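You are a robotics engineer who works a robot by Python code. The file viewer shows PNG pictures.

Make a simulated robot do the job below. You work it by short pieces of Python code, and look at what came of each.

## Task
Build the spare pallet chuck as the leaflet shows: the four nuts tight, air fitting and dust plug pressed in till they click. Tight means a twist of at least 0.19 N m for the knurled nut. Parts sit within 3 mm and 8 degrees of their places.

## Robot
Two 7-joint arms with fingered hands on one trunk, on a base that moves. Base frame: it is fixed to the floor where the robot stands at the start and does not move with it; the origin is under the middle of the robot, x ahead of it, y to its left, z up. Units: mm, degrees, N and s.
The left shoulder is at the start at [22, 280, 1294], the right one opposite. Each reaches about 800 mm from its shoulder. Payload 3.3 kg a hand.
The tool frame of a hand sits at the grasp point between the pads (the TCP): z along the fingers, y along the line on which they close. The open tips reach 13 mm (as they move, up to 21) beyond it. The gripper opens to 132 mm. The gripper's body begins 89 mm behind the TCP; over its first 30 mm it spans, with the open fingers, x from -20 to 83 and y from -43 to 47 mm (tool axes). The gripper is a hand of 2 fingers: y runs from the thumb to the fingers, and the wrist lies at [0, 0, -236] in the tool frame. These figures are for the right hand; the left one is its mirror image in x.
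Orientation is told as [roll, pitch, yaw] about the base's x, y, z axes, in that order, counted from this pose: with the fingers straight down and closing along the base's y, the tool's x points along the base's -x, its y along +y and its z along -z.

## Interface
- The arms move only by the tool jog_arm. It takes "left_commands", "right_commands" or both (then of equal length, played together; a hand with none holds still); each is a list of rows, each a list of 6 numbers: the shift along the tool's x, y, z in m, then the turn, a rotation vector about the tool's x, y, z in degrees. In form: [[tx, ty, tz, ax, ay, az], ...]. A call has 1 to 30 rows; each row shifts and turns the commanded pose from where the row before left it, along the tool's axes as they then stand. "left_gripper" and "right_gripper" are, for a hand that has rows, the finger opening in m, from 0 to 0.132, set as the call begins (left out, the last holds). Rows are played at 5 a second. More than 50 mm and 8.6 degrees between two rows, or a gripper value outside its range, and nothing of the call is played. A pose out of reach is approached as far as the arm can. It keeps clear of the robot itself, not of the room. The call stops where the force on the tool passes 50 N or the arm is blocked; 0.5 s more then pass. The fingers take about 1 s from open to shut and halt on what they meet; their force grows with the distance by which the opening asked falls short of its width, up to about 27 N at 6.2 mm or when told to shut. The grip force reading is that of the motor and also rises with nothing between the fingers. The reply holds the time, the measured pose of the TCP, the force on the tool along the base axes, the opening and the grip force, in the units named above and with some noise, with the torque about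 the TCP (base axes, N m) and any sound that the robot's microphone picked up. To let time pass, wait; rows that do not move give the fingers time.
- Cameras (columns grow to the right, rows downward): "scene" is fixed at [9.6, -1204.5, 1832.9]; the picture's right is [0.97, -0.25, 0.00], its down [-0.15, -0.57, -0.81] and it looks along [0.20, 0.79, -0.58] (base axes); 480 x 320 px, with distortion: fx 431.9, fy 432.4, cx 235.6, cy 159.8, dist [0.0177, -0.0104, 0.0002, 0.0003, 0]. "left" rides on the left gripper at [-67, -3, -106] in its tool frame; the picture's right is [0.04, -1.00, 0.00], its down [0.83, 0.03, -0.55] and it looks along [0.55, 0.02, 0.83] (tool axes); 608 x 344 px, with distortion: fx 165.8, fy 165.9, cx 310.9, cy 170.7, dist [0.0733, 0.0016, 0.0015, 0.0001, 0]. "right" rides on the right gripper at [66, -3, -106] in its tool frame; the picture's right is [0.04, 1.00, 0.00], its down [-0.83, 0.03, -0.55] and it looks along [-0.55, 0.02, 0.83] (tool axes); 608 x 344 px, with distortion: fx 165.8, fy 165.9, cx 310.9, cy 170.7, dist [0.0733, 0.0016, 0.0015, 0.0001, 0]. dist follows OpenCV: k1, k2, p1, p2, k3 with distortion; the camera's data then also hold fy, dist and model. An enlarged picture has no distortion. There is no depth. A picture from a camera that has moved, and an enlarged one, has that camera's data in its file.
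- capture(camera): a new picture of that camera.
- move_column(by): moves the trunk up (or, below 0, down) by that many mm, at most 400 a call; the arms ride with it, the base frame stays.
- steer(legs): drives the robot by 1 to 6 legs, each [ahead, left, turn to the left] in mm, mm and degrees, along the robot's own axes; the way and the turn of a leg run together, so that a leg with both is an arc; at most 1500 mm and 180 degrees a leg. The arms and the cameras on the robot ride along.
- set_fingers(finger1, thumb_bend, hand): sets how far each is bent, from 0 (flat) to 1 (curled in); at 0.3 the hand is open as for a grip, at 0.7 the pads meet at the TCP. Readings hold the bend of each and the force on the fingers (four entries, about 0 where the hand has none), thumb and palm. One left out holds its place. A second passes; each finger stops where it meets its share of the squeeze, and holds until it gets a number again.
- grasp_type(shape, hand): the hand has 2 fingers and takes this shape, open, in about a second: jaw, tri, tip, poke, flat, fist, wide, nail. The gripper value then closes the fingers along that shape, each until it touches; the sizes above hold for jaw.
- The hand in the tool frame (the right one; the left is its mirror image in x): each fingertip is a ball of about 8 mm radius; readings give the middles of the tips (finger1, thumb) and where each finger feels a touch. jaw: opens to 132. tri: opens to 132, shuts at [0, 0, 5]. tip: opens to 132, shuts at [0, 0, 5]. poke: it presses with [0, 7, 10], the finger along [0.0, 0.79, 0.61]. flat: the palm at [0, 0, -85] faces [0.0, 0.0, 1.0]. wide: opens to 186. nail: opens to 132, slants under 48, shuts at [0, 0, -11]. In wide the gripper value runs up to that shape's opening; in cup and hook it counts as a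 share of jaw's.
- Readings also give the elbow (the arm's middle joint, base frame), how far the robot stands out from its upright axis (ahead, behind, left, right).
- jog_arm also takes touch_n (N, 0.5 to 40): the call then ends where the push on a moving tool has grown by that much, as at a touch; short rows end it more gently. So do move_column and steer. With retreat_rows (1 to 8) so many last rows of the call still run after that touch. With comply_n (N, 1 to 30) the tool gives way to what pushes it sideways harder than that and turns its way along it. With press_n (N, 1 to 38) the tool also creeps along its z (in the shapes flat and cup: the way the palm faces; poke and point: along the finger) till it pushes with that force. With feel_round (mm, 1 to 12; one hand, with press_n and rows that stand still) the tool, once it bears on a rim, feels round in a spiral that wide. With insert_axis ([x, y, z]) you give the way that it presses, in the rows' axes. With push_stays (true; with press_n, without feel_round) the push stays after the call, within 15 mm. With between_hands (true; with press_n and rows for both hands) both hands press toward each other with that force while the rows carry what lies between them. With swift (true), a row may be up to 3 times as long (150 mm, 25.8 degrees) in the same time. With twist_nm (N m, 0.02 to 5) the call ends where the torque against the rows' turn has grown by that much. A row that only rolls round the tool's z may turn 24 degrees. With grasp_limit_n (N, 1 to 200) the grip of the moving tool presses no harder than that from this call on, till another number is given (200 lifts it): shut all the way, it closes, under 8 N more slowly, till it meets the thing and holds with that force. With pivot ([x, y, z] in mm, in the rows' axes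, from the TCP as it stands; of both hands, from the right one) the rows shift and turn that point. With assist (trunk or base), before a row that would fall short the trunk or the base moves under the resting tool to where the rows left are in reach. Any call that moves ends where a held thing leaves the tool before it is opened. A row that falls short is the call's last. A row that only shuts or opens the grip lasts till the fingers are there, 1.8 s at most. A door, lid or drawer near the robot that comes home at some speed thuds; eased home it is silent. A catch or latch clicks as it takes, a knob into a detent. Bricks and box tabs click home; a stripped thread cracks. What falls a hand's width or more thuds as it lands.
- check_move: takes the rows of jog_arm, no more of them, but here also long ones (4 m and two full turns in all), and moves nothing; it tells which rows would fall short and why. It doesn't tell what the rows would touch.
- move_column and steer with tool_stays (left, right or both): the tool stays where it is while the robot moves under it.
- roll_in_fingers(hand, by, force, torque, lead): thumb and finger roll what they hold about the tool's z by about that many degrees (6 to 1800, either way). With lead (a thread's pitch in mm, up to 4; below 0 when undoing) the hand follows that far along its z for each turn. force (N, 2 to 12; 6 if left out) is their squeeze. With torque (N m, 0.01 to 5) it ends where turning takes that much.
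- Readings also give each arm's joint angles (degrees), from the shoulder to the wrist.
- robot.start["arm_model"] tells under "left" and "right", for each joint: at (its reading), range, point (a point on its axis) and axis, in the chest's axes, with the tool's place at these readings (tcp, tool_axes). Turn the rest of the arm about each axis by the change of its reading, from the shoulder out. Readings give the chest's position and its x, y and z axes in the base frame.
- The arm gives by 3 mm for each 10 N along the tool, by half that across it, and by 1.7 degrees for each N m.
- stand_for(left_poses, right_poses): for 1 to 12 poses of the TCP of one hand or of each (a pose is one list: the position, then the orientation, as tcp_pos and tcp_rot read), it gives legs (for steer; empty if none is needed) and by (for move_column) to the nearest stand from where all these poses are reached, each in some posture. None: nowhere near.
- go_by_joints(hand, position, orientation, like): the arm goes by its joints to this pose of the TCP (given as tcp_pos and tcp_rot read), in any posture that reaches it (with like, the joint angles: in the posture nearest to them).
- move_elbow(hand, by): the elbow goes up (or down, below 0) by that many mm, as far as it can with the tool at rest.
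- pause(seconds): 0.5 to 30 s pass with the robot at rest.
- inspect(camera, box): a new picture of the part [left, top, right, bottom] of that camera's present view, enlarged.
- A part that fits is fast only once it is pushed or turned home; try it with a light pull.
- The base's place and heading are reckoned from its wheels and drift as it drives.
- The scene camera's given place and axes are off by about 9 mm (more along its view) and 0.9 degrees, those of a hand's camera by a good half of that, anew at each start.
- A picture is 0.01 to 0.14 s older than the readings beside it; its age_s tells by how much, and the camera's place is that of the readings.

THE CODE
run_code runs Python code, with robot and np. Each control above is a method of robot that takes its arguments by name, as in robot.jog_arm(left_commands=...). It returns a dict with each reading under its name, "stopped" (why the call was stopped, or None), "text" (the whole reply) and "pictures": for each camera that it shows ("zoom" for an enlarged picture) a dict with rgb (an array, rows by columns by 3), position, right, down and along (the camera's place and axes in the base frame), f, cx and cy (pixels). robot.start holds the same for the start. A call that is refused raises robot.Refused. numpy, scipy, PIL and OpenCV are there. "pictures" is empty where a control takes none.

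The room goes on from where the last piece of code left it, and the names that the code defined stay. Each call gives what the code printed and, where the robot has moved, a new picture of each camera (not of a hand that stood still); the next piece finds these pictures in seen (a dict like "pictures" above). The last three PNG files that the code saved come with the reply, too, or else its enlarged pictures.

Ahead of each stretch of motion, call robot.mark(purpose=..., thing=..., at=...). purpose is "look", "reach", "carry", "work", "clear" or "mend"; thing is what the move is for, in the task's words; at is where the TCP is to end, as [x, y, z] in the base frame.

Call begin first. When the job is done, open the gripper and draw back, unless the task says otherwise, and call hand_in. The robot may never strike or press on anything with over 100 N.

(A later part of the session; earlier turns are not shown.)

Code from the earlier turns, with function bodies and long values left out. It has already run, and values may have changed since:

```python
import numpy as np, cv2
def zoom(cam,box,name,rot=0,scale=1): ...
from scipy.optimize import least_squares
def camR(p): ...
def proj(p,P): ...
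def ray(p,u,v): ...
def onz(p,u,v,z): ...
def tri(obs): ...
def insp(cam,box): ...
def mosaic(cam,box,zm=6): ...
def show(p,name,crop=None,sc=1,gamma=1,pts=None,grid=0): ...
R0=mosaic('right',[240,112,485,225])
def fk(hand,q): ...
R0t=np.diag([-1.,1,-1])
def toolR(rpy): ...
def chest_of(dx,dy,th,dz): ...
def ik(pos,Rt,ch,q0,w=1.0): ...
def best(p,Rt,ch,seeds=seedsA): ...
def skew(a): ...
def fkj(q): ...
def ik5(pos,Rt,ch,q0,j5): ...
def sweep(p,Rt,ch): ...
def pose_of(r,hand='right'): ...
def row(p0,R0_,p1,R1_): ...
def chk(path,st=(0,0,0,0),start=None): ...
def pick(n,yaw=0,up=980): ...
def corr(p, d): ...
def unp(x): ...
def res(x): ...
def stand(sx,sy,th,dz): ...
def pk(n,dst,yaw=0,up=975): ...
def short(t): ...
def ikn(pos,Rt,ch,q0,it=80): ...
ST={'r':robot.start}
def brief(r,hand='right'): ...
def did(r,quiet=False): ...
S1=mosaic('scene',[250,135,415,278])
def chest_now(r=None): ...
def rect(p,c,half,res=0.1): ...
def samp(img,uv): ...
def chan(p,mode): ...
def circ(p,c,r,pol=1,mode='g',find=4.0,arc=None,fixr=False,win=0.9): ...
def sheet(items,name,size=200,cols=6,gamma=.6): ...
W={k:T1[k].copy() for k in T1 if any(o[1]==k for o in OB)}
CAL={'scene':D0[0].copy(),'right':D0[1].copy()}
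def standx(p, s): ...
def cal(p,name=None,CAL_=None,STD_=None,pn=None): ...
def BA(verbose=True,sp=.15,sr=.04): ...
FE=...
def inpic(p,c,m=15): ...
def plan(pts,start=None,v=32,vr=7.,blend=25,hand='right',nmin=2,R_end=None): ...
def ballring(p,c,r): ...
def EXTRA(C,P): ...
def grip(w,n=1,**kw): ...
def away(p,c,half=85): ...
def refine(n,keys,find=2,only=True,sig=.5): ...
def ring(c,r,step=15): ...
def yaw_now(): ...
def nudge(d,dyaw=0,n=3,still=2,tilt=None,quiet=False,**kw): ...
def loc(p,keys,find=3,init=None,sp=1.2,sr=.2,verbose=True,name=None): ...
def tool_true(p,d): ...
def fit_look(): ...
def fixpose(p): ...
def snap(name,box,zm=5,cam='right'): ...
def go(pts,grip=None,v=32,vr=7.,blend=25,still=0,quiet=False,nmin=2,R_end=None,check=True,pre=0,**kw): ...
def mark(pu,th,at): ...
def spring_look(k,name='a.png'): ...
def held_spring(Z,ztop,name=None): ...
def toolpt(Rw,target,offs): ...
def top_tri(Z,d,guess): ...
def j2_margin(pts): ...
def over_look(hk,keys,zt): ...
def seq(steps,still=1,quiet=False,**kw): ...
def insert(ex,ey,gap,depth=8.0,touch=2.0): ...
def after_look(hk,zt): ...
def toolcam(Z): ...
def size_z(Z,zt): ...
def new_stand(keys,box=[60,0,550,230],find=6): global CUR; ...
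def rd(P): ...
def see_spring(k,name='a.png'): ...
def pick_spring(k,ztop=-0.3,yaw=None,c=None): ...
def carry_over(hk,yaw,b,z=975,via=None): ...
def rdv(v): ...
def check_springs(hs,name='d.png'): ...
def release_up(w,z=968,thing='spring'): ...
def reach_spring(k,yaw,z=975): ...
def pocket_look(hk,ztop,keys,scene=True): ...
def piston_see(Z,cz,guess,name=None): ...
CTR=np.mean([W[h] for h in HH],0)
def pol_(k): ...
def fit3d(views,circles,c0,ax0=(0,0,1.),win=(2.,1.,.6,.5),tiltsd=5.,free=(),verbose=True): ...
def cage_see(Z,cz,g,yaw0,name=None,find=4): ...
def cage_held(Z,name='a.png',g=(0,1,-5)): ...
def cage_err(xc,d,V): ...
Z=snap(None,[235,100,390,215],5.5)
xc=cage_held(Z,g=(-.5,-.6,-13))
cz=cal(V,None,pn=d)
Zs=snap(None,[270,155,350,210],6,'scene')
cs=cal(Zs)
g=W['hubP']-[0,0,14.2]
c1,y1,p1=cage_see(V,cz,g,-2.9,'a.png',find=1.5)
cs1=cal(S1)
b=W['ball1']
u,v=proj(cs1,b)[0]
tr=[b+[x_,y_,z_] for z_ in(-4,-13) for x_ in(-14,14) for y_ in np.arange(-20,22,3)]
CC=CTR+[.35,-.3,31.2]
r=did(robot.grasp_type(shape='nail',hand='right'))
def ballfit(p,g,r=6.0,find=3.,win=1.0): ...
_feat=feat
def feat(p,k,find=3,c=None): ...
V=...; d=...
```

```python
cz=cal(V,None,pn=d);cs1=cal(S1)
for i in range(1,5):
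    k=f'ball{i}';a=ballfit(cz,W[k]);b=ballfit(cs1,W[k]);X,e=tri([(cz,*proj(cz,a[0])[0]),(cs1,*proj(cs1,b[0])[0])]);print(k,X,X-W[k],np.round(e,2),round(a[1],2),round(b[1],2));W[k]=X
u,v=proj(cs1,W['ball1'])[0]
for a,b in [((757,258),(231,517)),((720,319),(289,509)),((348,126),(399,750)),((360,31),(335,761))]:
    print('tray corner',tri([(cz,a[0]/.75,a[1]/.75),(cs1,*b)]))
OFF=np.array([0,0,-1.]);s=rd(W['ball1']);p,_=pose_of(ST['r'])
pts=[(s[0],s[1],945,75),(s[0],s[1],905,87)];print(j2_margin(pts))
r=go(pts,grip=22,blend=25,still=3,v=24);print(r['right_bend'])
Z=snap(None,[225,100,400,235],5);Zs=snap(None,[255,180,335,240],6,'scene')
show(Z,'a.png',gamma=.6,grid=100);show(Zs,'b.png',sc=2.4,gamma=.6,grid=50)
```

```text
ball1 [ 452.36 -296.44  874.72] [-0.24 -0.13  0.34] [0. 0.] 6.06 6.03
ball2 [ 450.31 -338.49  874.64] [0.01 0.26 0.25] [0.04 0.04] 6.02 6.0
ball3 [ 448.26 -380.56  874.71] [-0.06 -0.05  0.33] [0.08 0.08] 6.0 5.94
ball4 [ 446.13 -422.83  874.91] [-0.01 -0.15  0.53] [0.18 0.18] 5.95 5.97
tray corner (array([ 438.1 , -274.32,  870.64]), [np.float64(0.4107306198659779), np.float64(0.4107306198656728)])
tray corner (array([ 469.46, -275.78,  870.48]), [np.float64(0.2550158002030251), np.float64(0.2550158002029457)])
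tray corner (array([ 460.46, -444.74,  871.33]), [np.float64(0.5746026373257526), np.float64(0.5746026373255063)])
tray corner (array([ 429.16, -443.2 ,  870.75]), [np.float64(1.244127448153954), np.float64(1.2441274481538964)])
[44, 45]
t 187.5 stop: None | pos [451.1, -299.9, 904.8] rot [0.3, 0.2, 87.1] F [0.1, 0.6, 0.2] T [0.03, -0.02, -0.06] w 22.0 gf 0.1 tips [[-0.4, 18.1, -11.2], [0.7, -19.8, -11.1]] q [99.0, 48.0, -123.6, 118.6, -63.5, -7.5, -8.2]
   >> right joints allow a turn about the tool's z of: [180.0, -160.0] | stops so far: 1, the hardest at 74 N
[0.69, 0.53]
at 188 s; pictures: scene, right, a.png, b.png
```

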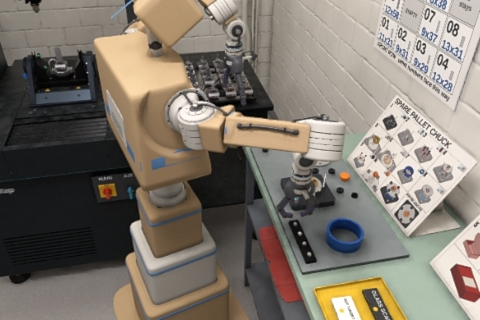

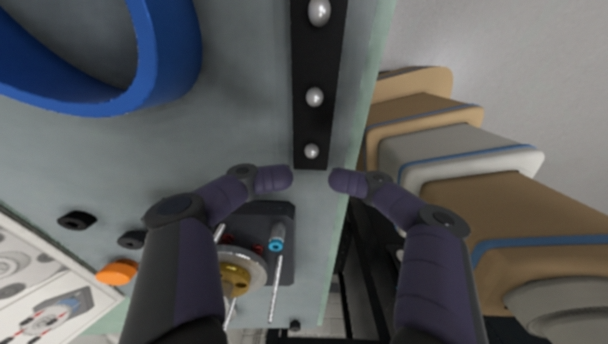

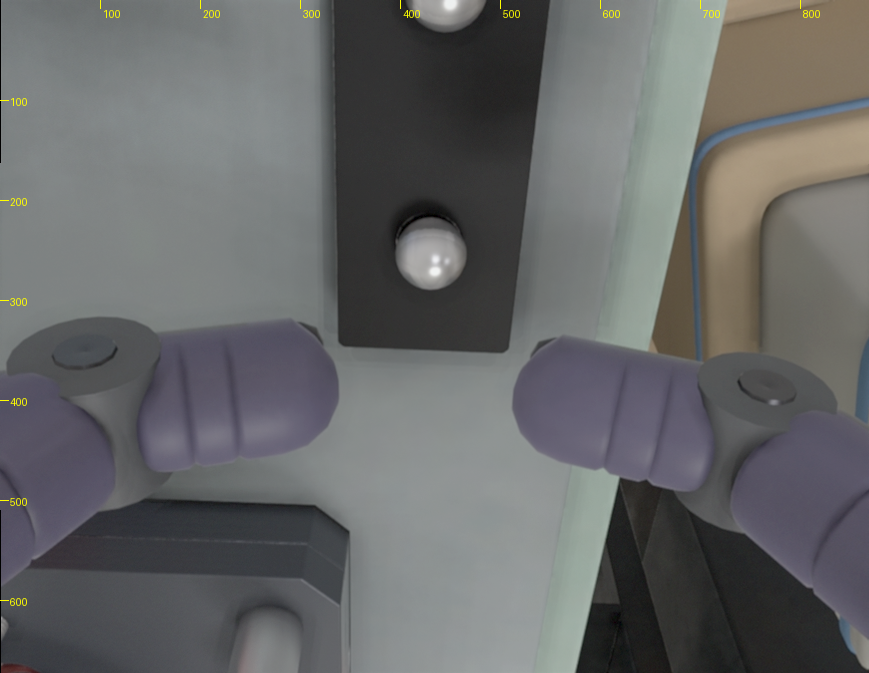

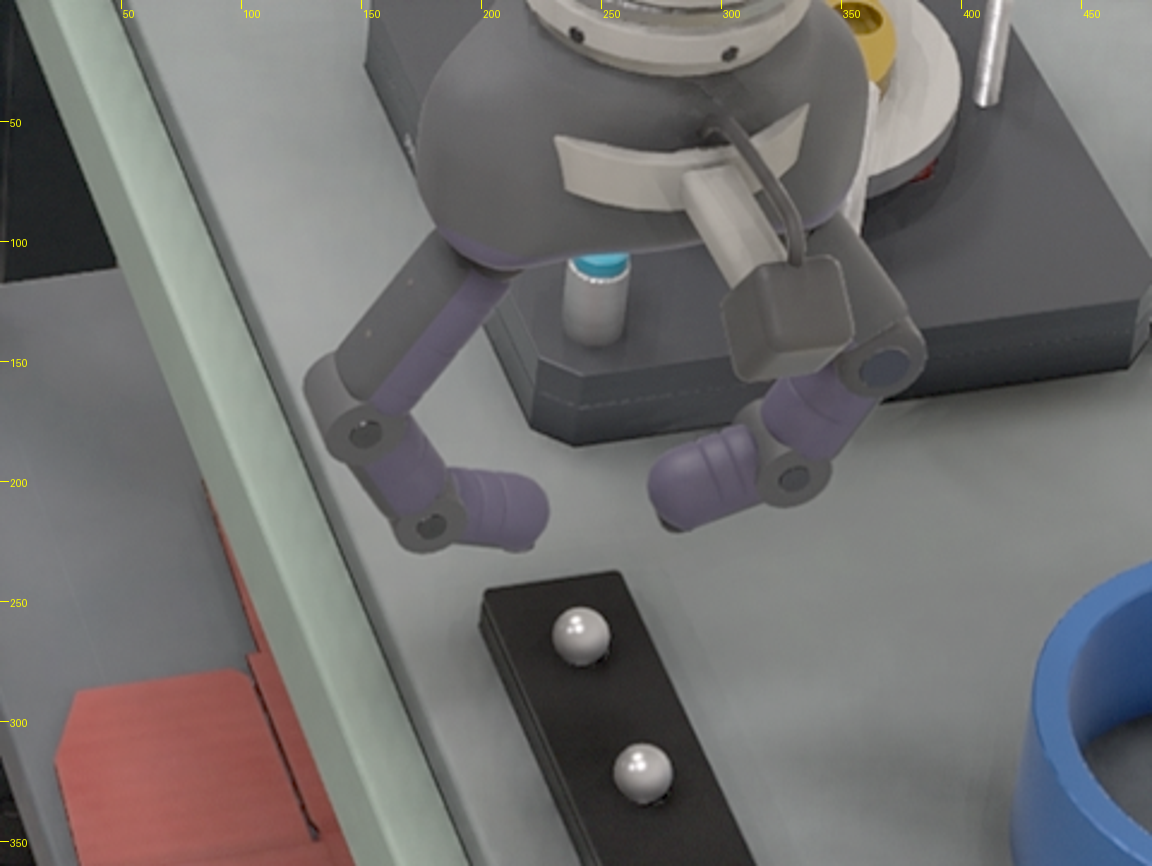

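```python
def see_ball(k,name='a.png'):
    Z=snap(None,[250,110,375,205],6);cz=corr(Z,CAL['right']);g=rd(W[k]);c,r_,sh=ballfit(cz,g,find=4.5)
    show(Z,name,gamma=.6,pts=proj(cz,ballring(cz,c,6)));print('ball seen',c,'vs map',c-g,'r',round(r_,3),'share',round(sh,2))
    if sh<.6 or abs(r_-6)>.3: raise RuntimeError('ball not where expected')
    return c
c=see_ball('ball1');t,R=pose_of(ST['r']);tips=np.array(ST['r']['right_fingertips']).mean(0)
T=c-R@np.array([-1.2,-.6,0]);dv=T-t;dv[2]=(c[2]-4+9.3-11.2+3.5)-t[2];print(dv)
r=seq([dv/5]*5+[(0,0,-1.2)]*6,still=0,touch_n=2.0);print(r['right_finger forces'],r.get('right_touch'))
def ball_in_tool(name='a.png',g=(1.2,-.6,6)):
    Z=snap(None,[262,145,363,205],6);cz=toolcam(Z);c,r_,sh=ballfit(cz,g,find=3);pos=cz['position']+(c-cz['position'])*6/r_
    show(Z,name,sc=1.5,gamma=.6,pts=proj(cz,ballring(cz,pos,6)));print('ball in tool (by size)',R0t@pos,'at assumed z',R0t@c,'share',round(sh,2));return R0t@pos,R0t@c,sh
ball_in_tool(g=(1.2,-.6,c[2]-r['right_tcp_pos'][2]))
Zs=snap(None,[255,190,335,243],6,'scene');show(Zs,'b.png',crop=[120,90,380,260],sc=4,gamma=.6)
```

```text
ball seen [ 450.68 -299.81  875.72] vs map [-0.52 -0.19  0.  ] r 5.994 share 0.96
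[ -1.08  -1.08 -31.48]
t 190.2 stop: stopped in row 10 (right hand): the force on the tool changed by as much as was asked; the commanded pose now lies on the row's line, as far along as the tool got | pos [452.3, -300.3, 871.3] rot [0.3, 0.2, 87.1] F [-0.1, -0.1, 0.2] T [-0.01, -0.02, -0.01] w 22.1 gf 0.1 tips [[-0.4, 18.1, -11.2], [0.7, -19.8, -11.1]] q [90.6, 47.6, -121.1, 113.7, -61.4, -11.8, -12.2]
   >> right joints allow a turn about the tool's z of: [190.0, -160.0] | stops so far: 1, the hardest at 74 N | stopped in row 10 (right hand): the force on the tool changed by as much as was asked; the commanded pose now lies on the row's line, as far along as the tool got
[0.0, 0.1, 0.0, 0.1, 0.2, 0.0] None
ball in tool (by size) [-0.61 -0.31 -4.91] at assumed z [-0.95 -0.3  -4.42] share 0.85
at 191 s; pictures: scene, right, a.png, b.png
```

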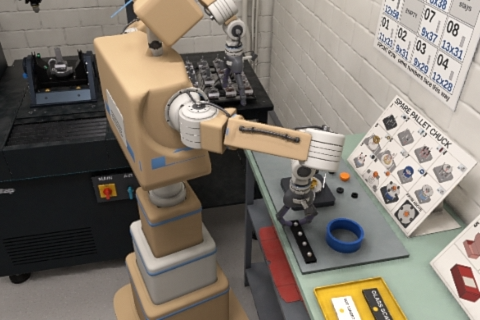

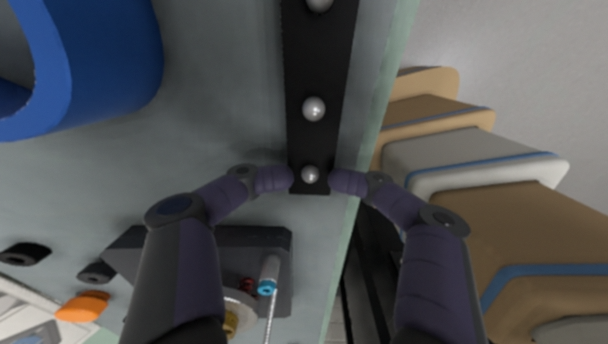

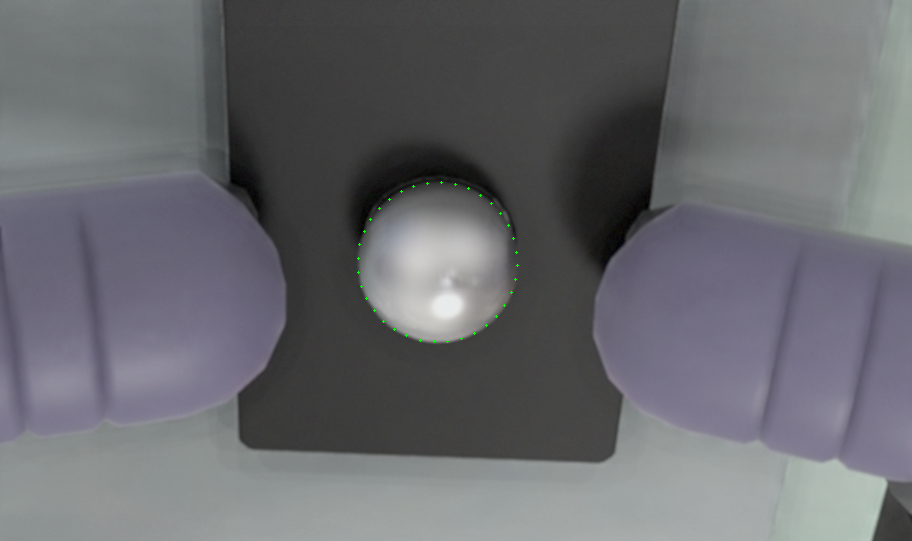

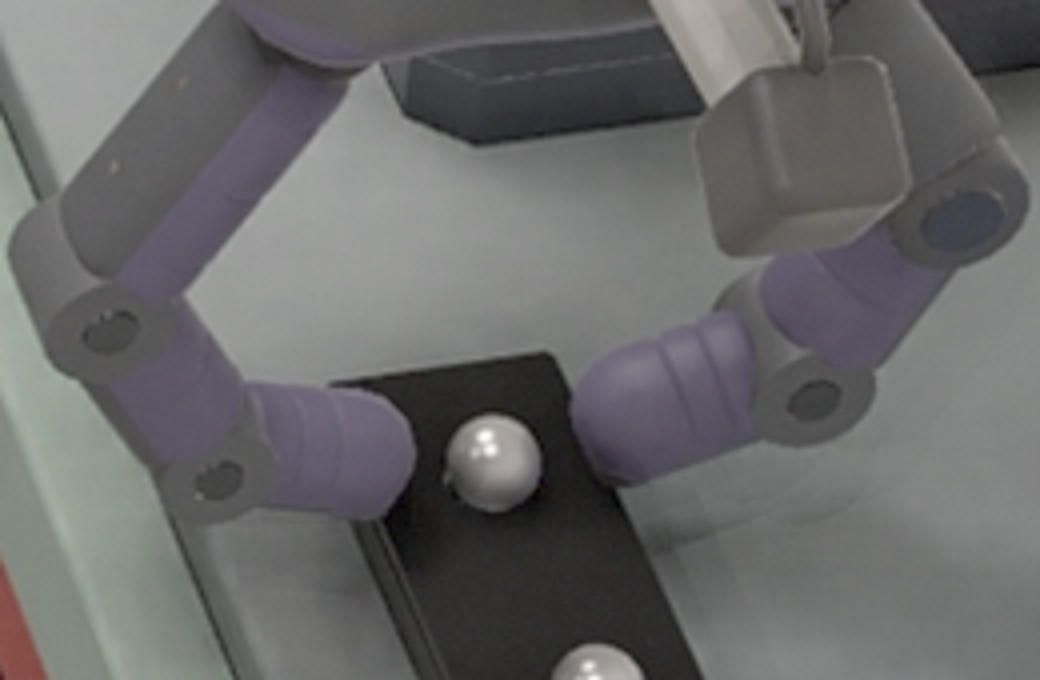

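```python
r=grip(17,1);print(r['right_finger forces'],r.get('right_touch'))
r=did(robot.jog_arm(right_commands=[[0]*6]*3,press_n=3));print(r['right_finger forces'],r.get('right_touch'))
r=did(robot.jog_arm(right_commands=[[0]*6]*2,right_gripper=0.0,grasp_limit_n=5,press_n=3));print(r['right_finger forces'],r.get('right_touch'))
ball_in_tool(g=(1.2,-.6,5))
Zs=snap(None,[255,190,335,243],6,'scene');show(Zs,'b.png',crop=[120,90,380,260],sc=4,gamma=.6)
```

```text
t 192.1 stop: None | pos [449.9, -301.0, 869.6] rot [0.3, 0.2, 87.1] F [0.2, 0.1, -0.3] T [0.0, -0.02, 0.0] w 14.9 gf 0.0 tips [[-0.1, 15.2, -11.5], [0.5, -15.8, -12.3]] q [90.5, 47.7, -121.1, 113.7, -61.3, -11.9, -12.3]
   >> right joints allow a turn about the tool's z of: [190.0, -160.0] | stops so far: 1, the hardest at 74 N
[0.0, 0.0, 0.1, 0.1, 0.0, 0.0] None
t 193.2 stop: None | pos [449.6, -301.0, 869.4] rot [0.2, 0.2, 87.1] F [-0.4, 0.9, 4.7] T [0.0, -0.03, 0.01] w 18.0 gf 0.1 tips [[-0.4, 16.9, -10.5], [0.1, -16.3, -12.7]] q [90.3, 47.8, -121.1, 113.6, -61.2, -12.1, -12.5]
   >> right joints allow a turn about the tool's z of: [190.0, -160.0] | stops so far: 1, the hardest at 74 N
[2.5, 0.1, 0.0, 0.0, 2.3, 0.1] [[-1.4, 13.3, -4.5], [0.2, -17.3, -3.8]]
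t 194.3 stop: None | pos [448.5, -300.0, 869.3] rot [0.3, 0.2, 87.1] F [-0.2, -0.2, -1.0] T [-0.05, 0.0, 0.01] w 8.4 gf 4.8 tips [[-0.1, 9.6, -11.4], [-0.3, -14.0, -12.4]] q [90.3, 47.8, -121.1, 113.8, -61.3, -12.1, -12.3]
   >> right joints allow a turn about the tool's z of: [190.0, -160.0] | stops so far: 1, the hardest at 74 N
[1.9, 0.0, 0.1, 0.0, 1.9, 0.0] [[-1.1, 4.5, -7.4], [0.2, -7.0, -8.1]]
ball in tool (by size) [-0.83 -1.24 -7.85] at assumed z [-2.86 -1.22 -5.  ] share 0.54
at 194 s; pictures: scene, right, a.png, b.png
```

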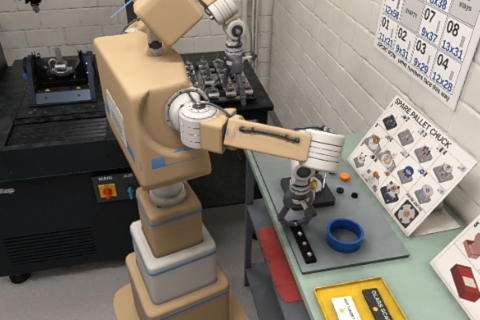

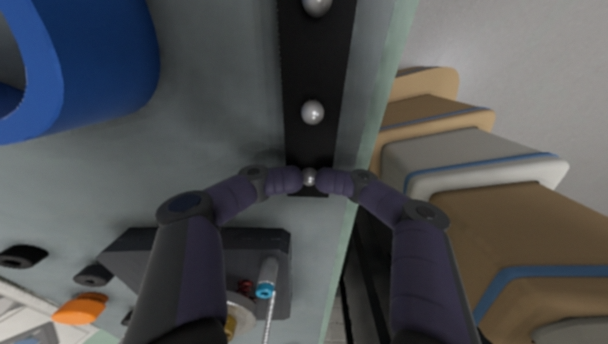

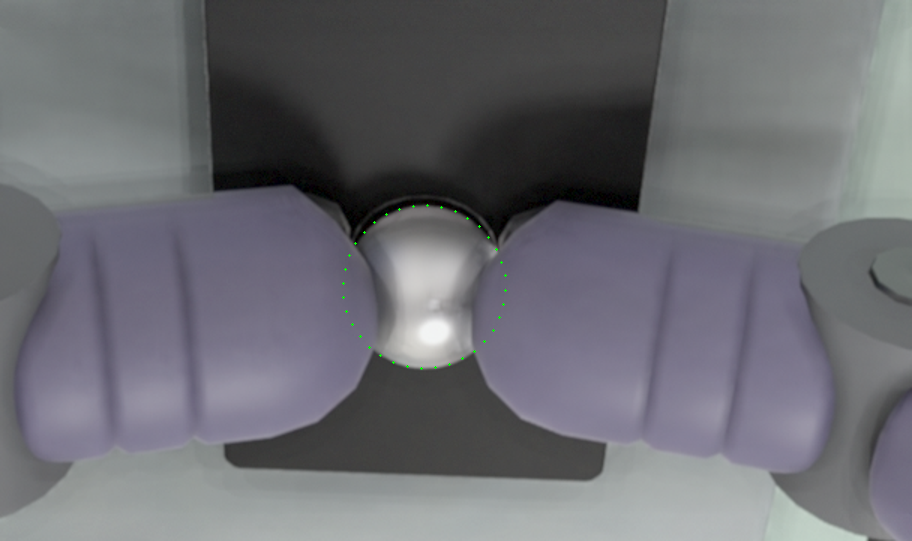

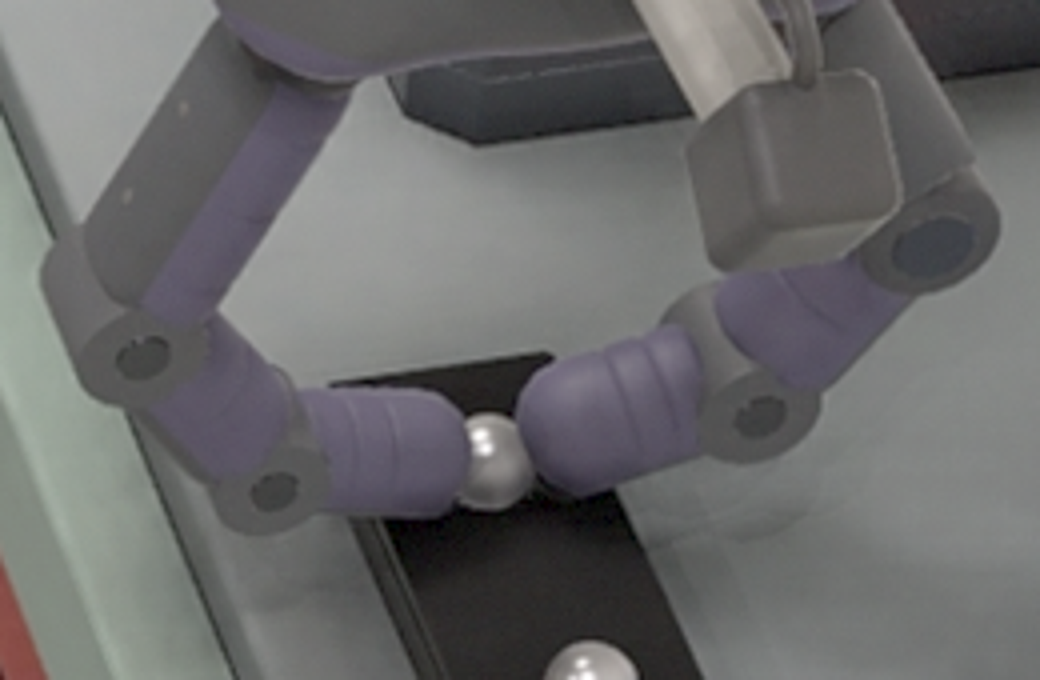

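```python
mark('carry','ball',rd(W['pk3'])+[0,0,-3])
r=seq([(0,0,4),(0,0,8),(0,0,8),(0,0,5)],still=1);print(r['right_finger forces'],r.get('right_touch'))
def ball_held(name='a.png'):
    Z=snap(None,[262,145,363,205],6);cz=toolcam(Z);c,r_,sh=ballfit(cz,(1.0,-1,7.3),find=2.4,win=.7);pos=cz['position']+(c-cz['position'])*6/r_
    show(Z,name,sc=1.5,gamma=.6,pts=proj(cz,ballring(cz,pos,6)));print('ball in tool by size',R0t@pos,'at z -7.3',R0t@c,'share',round(sh,2));return R0t@pos,R0t@c,cz,c
bp,bc,_,_=ball_held()
Zs=snap(None,[255,185,335,238],6,'scene');show(Zs,'b.png',crop=[120,70,380,260],sc=4,gamma=.6)
```

```text
t 195.5 stop: None | pos [450.3, -300.4, 893.7] rot [0.2, 0.2, 87.1] F [-0.2, 0.4, -1.3] T [-0.01, 0.0, 0.04] w 7.1 gf 5.3 tips [[-0.3, 10.2, -11.1], [0.2, -11.8, -12.3]] q [93.9, 48.9, -119.7, 117.0, -64.8, -9.9, -10.0]
   >> right joints allow a turn about the tool's z of: [180.0, -160.0] | stops so far: 1, the hardest at 74 N
[3.7, 0.0, 0.0, 0.0, 3.5, 0.0] [[-1.1, 5.6, -5.5], [0.3, -6.2, -8.3]]
ball in tool by size [-4.77 -0.99 -0.82] at z -7.3 [-0.24 -1.04 -7.3 ] share 0.44
at 196 s; pictures: scene, right, a.png, b.png
```

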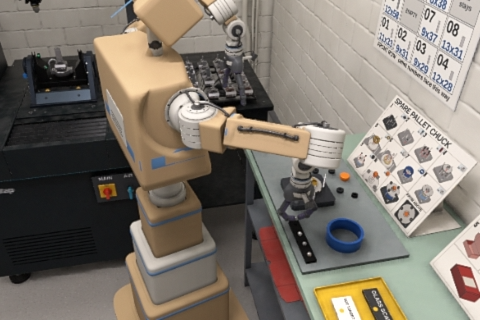

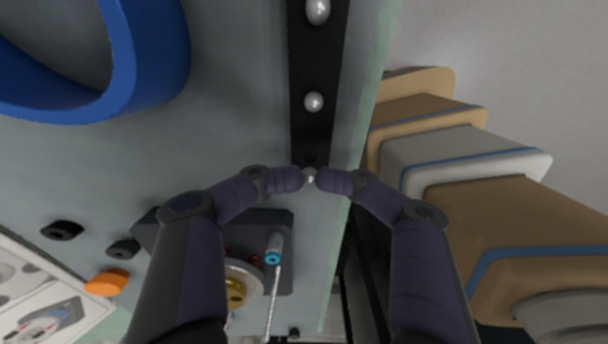

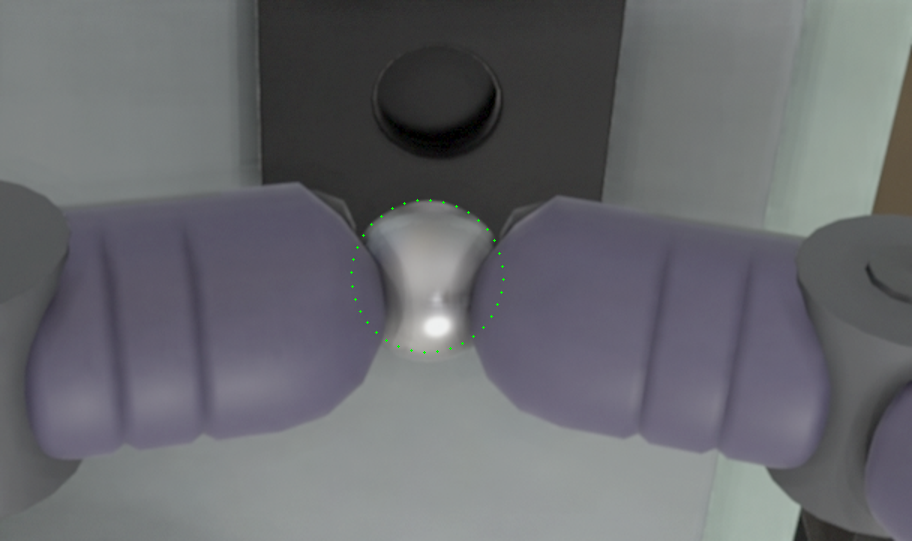

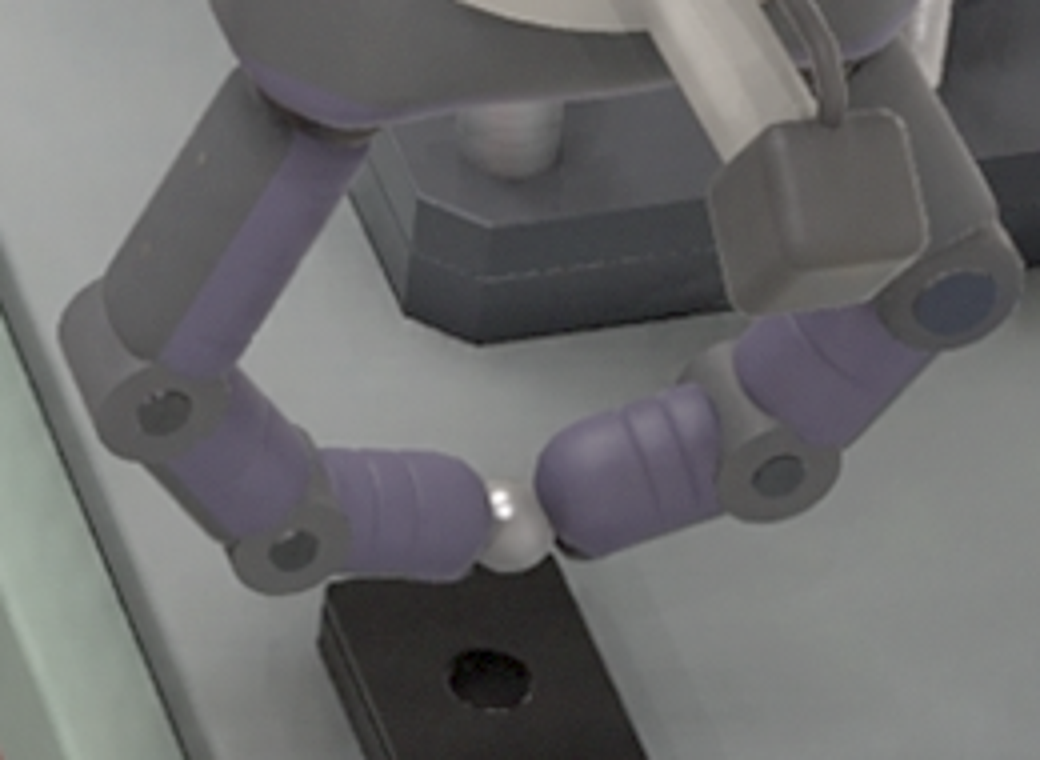

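```python
def ball_xy(zb=-6.8,name='a.png'):
    Z=snap(None,[262,145,363,205],6);cz=toolcam(Z);im=chan(cz,'lin');best=None
    t=np.radians(np.r_[np.arange(-42,43,4.),np.arange(150,211,4.)])
    for ox in np.arange(-2,4.01,.15):
        for oy in np.arange(-3,2.01,.15):
            c=np.array([ox,oy,-zb]);dv=c-cz['position'];dv/=np.linalg.norm(dv);b=np.cross([0,0,1],dv);b/=np.linalg.norm(b);a=np.cross(b,dv)
            U=np.cos(t)[:,None]*a+np.sin(t)[:,None]*b;G=np.abs(samp(im,proj(cz,c+U*5.85))-samp(im,proj(cz,c+U*6.2)));sc=np.mean(np.sqrt(G))
            if best is None or sc>best[0]: best=(sc,c)
    show(Z,name,sc=1.3,gamma=.6,pts=proj(cz,ballring(cz,best[1],6)));print('ball in tool',R0t@best[1],round(best[0],2));return R0t@best[1]
LM=['fitP','tR','tN','pk0','pk1','pk2','pk3','n1','n2','n3','cv1','cv4','n4']
def ball_over(pk,yaw,z=963):
    p,R=pose_of(ST['r']);T=toolpt(toolR([0,0,yaw]),rd(W[pk]),[-.9,-.9,0]);y0=yaw_now()
    pts=[(p[0]+(T[0]-p[0])*.1,p[1]+(T[1]-p[1])*.1,z,y0+(yaw-y0)*.3),(T[0],T[1],z,yaw)];mg=j2_margin(pts);print(mg);assert min(mg)>=14
    mark('carry','ball',[T[0],T[1],912]);r=go(pts,blend=35,v=26,still=1);print(r['right_finger forces'])
    return ball_err(pk)
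def ball_err(pk,keys=None):
    b=ball_xy();V=snap(None,[170,30,450,250],4.5);d=loc(V,keys or LM,name='c.png');t,R=tool_true(V,d);e=t+R@b-W[pk];print('true-read',t-V['tcp'][0],'ball centre - pocket rim',e);return e,V,d
e,V,d=ball_over('pk3',87)
```

```text
[47, 73]
t 198.9 stop: None | pos [549.3, -180.9, 963.1] rot [-0.1, -0.1, 87.1] F [-0.3, -0.4, -0.9] T [-0.01, -0.02, 0.01] w 7.0 gf 5.0 tips [[-0.3, 10.2, -11.1], [0.2, -11.8, -12.3]] q [100.4, 23.3, -113.4, 86.9, -71.0, 10.1, -11.8]
   >> right joints allow a turn about the tool's z of: [190.0, -170.0] | stops so far: 1, the hardest at 74 N
[3.7, 0.0, 0.0, 0.0, 3.5, 0.0]
ball in tool [ 1.55 -1.2  -6.8 ] 3.9
loc [-1.15 -1.06 -0.34  0.04  0.04 -0.29] {'fitP': 0.11, 'pk0': 0.1, 'pk2': 0.05, 'pk3': 0.08, 'n1': 0.08, 'n3': 0.01, 'cv1': 0.01, 'cv4': 0.02}
true-read [ 0.97  3.34 -0.26] ball centre - pocket rim [ 2.2  -3.69 55.92]
at 199 s; pictures: scene, right, a.png, c.png
```

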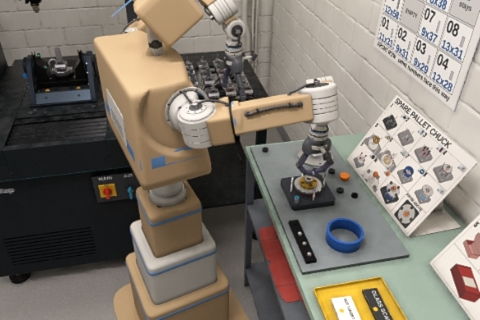

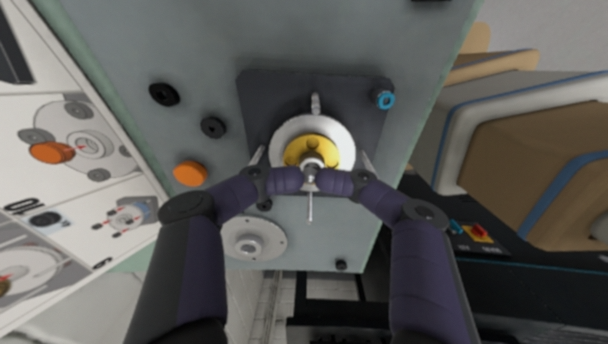

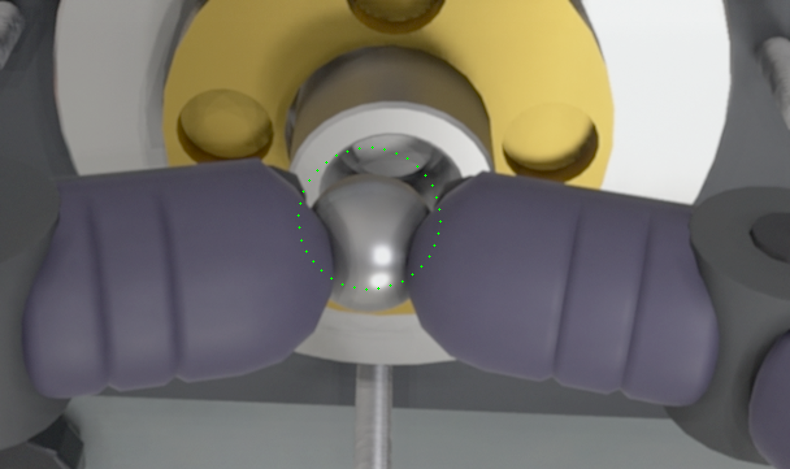

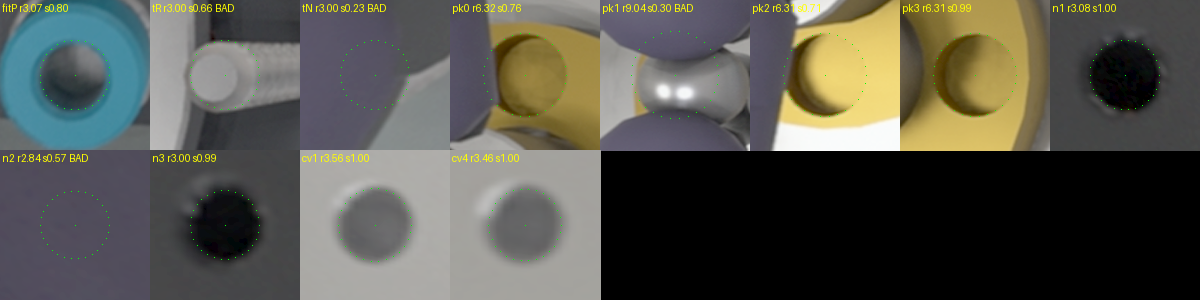

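```python
BT=np.array([-.85,-1.05,-6.7])
def ball_err(pk,keys=None):
    V=snap(None,[170,30,450,250],4.5);d=loc(V,keys or LM,name='c.png');t,R=tool_true(V,d);e=t+R@BT-W[pk];print('true-read',t-V['tcp'][0],'ball centre - pocket rim',e)
    Z=snap(None,[262,135,363,205],6);cz=cal(Z,None,pn=d);show(Z,'a.png',sc=1.3,gamma=.6,pts=proj(cz,np.vstack([ballring(cz,t+R@BT,6),ring(W[pk],6.25)])));return e,V,d
def ball_down(e):
    dv=rdv(-e+[0,0,7.5]);w=np.array([1,2,3,3,3,2,1.]);w/=w.sum()
    r=seq([dv*a for a in w]+[(0,0,-1.0)]*5,still=1,touch_n=2.0);print(r['right_finger forces'],r.get('right_touch'));return r
t,R=tool_true(V,d);e=t+R@BT-W['pk3'];print(e)
r=ball_down(e);e,V,d=ball_err('pk3')
Zs=snap(None,[270,155,350,208],6,'scene');show(Zs,'b.png',crop=[100,60,380,270],sc=3.5,gamma=.7)
```

```text
[ 2.16 -1.28 55.82]
t 202.8 stop: stopped in row 13 (right hand): the force on the tool changed by as much as was asked; the commanded pose now lies on the row's line, as far along as the tool got | pos [545.2, -181.1, 911.7] rot [-0.1, -0.1, 87.1] F [-0.1, 0.4, 0.6] T [0.02, 0.02, -0.02] w 7.0 gf 4.2 tips [[-0.3, 10.2, -11.1], [0.2, -12.8, -11.7]] q [93.7, 22.1, -115.2, 83.6, -66.3, 5.4, -13.2]
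   >> right joints allow a turn about the tool's z of: [190.0, -170.0] | stops so far: 1, the hardest at 74 N | stopped in row 13 (right hand): the force on the tool changed by as much as was asked; the commanded pose now lies on the row's line, as far along as the tool got
[5.0, 0.0, 0.0, 0.0, 3.9, 0.0] [[-1.0, 4.7, -5.5], [-1.0, -7.0, -8.2]]
loc [-1.69 -0.75  0.96  0.02  0.16 -0.15] {'fitP': 0.02, 'n1': 0.04, 'n3': 0.1}
true-read [ 1.76  4.24 -1.2 ] ball centre - pocket rim [-1.17 -0.58  3.49]
at 203 s; pictures: scene, right, c.png, a.png, b.png
```

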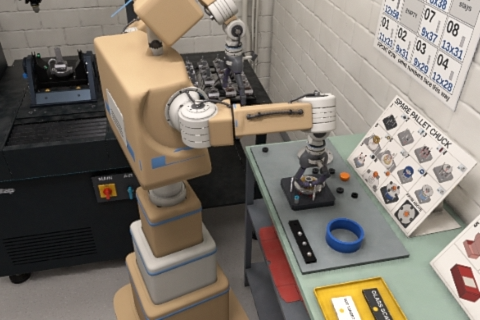

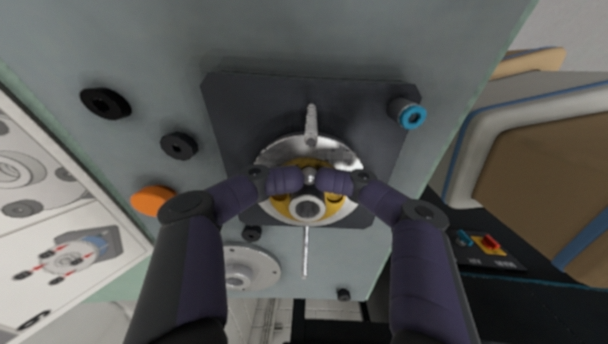

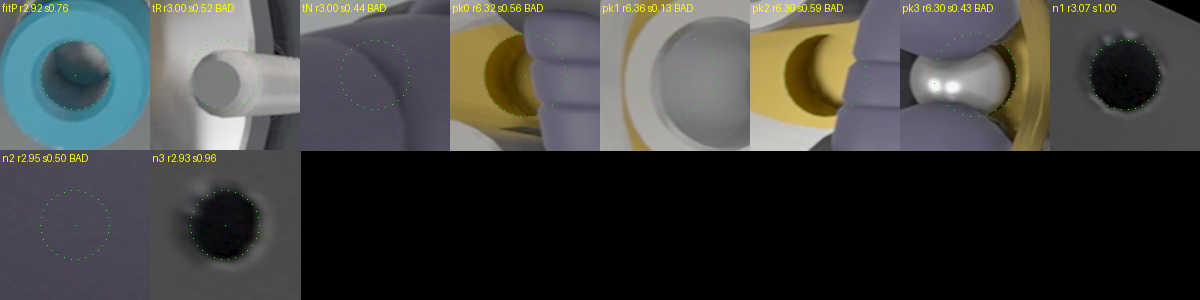

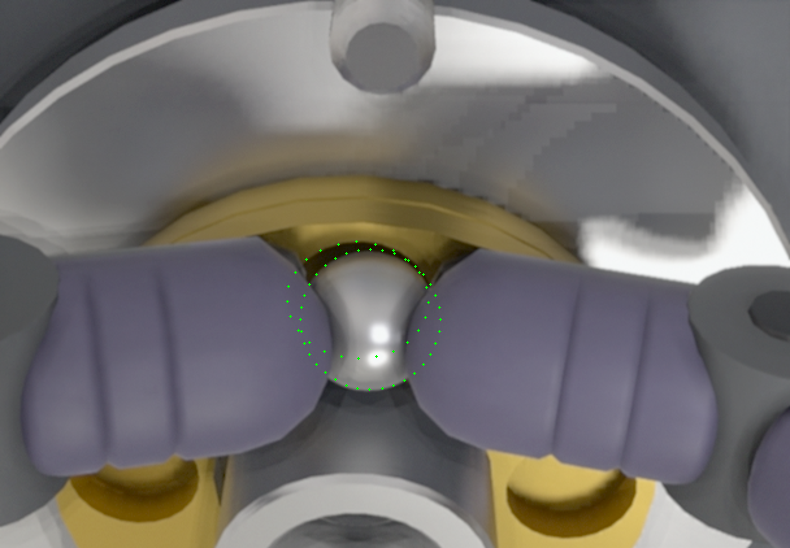

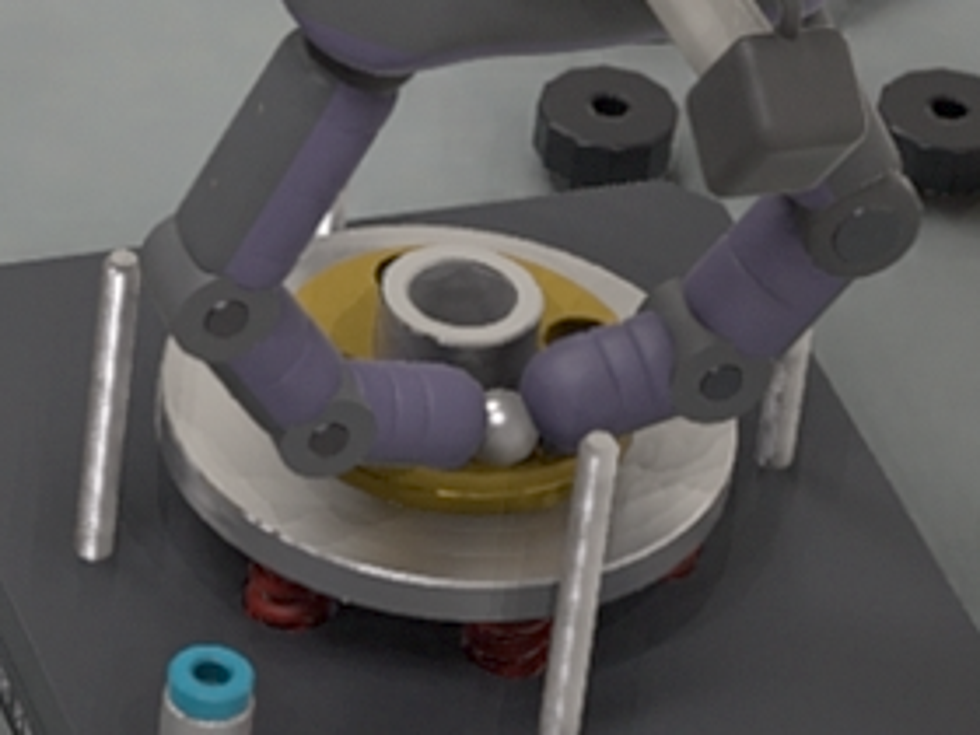

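```python
def ball_release(z=960):
    p,_=pose_of(ST['r']);mark('clear','ball',[p[0],p[1],z]);h=z-p[2]-1.5;w=np.array([1,2,3,3,2,1.]);w/=w.sum()
    return seq([(0,0,1.0),(0,0,.5),(0,0,0),(0,0,0)]+[(0,0,h*a) for a in w],still=0,quiet=True,right_gripper=0.018)
def cage_check(name='d.png'):
    Zs=snap(None,[270,155,350,208],6,'scene');cs=cal(Zs)
    show(Zs,name,crop=[130,100,350,270],sc=4.5,gamma=.7,pts=proj(cs,np.vstack([ballring(cs,W[f'pk{k}']+[0,0,2],6)[::2] for k in range(4)])))
def reach_ball(k,yaw,z=963):
    p,_=pose_of(ST['r']);s=rd(W[k]);mark('reach','ball',s-[0,0,6])
    pts=[(p[0]+(s[0]-p[0])*.15,p[1]+(s[1]-p[1])*.15,z,yaw_now()),(s[0],s[1],z-10,yaw),(s[0],s[1],893,yaw)];mg=j2_margin(pts);print(mg);assert min(mg)>=14
    return go(pts,grip=18,blend=[15,30],still=1,v=28)
ball_release()
r=reach_ball('ball2',80);cage_check()
c=see_ball('ball2')
```

```text
[67, 35, 37]
t 208.4 stop: None | pos [447.6, -341.3, 893.3] rot [0.1, 0.2, 80.0] F [0.2, 0.4, 0.2] T [0.03, 0.01, 0.02] w 18.0 gf 0.0 tips [[-0.3, 16.5, -11.0], [0.2, -18.1, -12.4]] q [94.9, 56.9, -121.6, 117.2, -64.0, -10.1, -10.8]
   >> right joints allow a turn about the tool's z of: [180.0, -160.0] | stops so far: 1, the hardest at 74 N
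ball seen [ 448.34 -340.65  875.64] vs map [-0.31  1.    0.  ] r 6.008 share 1.0
at 208 s; pictures: scene, right, d.png, a.png
```

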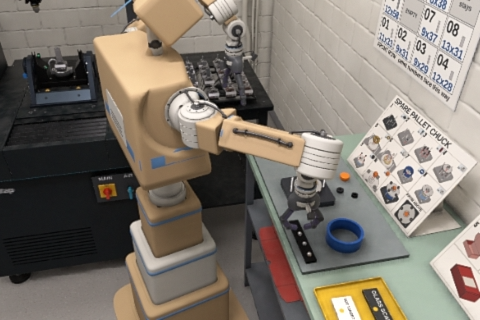

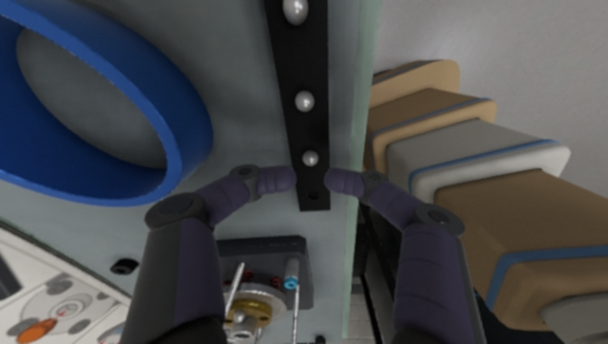

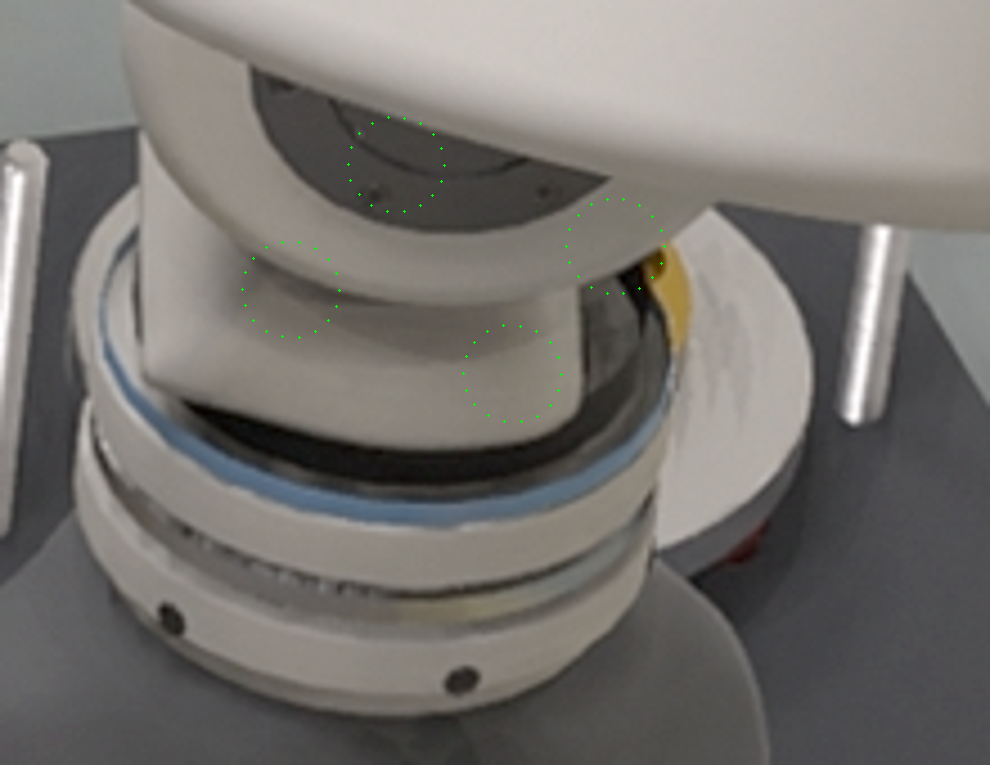

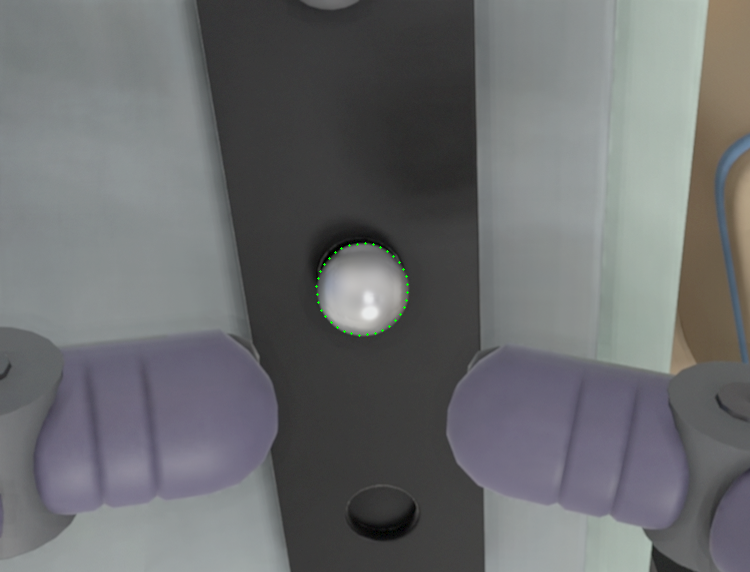

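```python
cs1=cal(S1);c0=cal(R0,'R0')
X,e=tri([(cs1,573,577),(c0,228,409)]);print(X,e)
RING=[(0,52.5,-1,'blue','far'),(0,47,0,'g','all')]
x,a,pts=fit3d([cs1,c0],RING,X,win=(4,2,1,.6),tiltsd=.05,free=(0,1))
W['ring']=x[:3].copy();RO,RI=52.5+x[5],47+x[6];print(W['ring'],RO,RI)
u,v=proj(cs1,W['ring'])[0];show(S1,'b.png',crop=[u-140,v-100,u+140,v+150],sc=3.5,gamma=.7,pts=proj(cs1,np.vstack([pts,ring(np.r_[x[:2],861.3],RO,6)])))
zoom('right',[195,280,290,343],'a.png',180,2)
```

```text
[ 575.73 -382.84  896.49] [np.float64(1.4483056302547452), np.float64(1.448305630254849)]
fit [ 575.14 -383.21  899.97] tilt [0.24 0.03] dr [1.97 0.18] [(0, 0, 72, 72), (0, 1, 130, 135), (1, 0, 77, 77), (1, 1, 108, 123)]
[ 575.14 -383.21  899.97] 54.47118456760995 47.18173074439751
at 208 s; pictures: b.png, a.png
```

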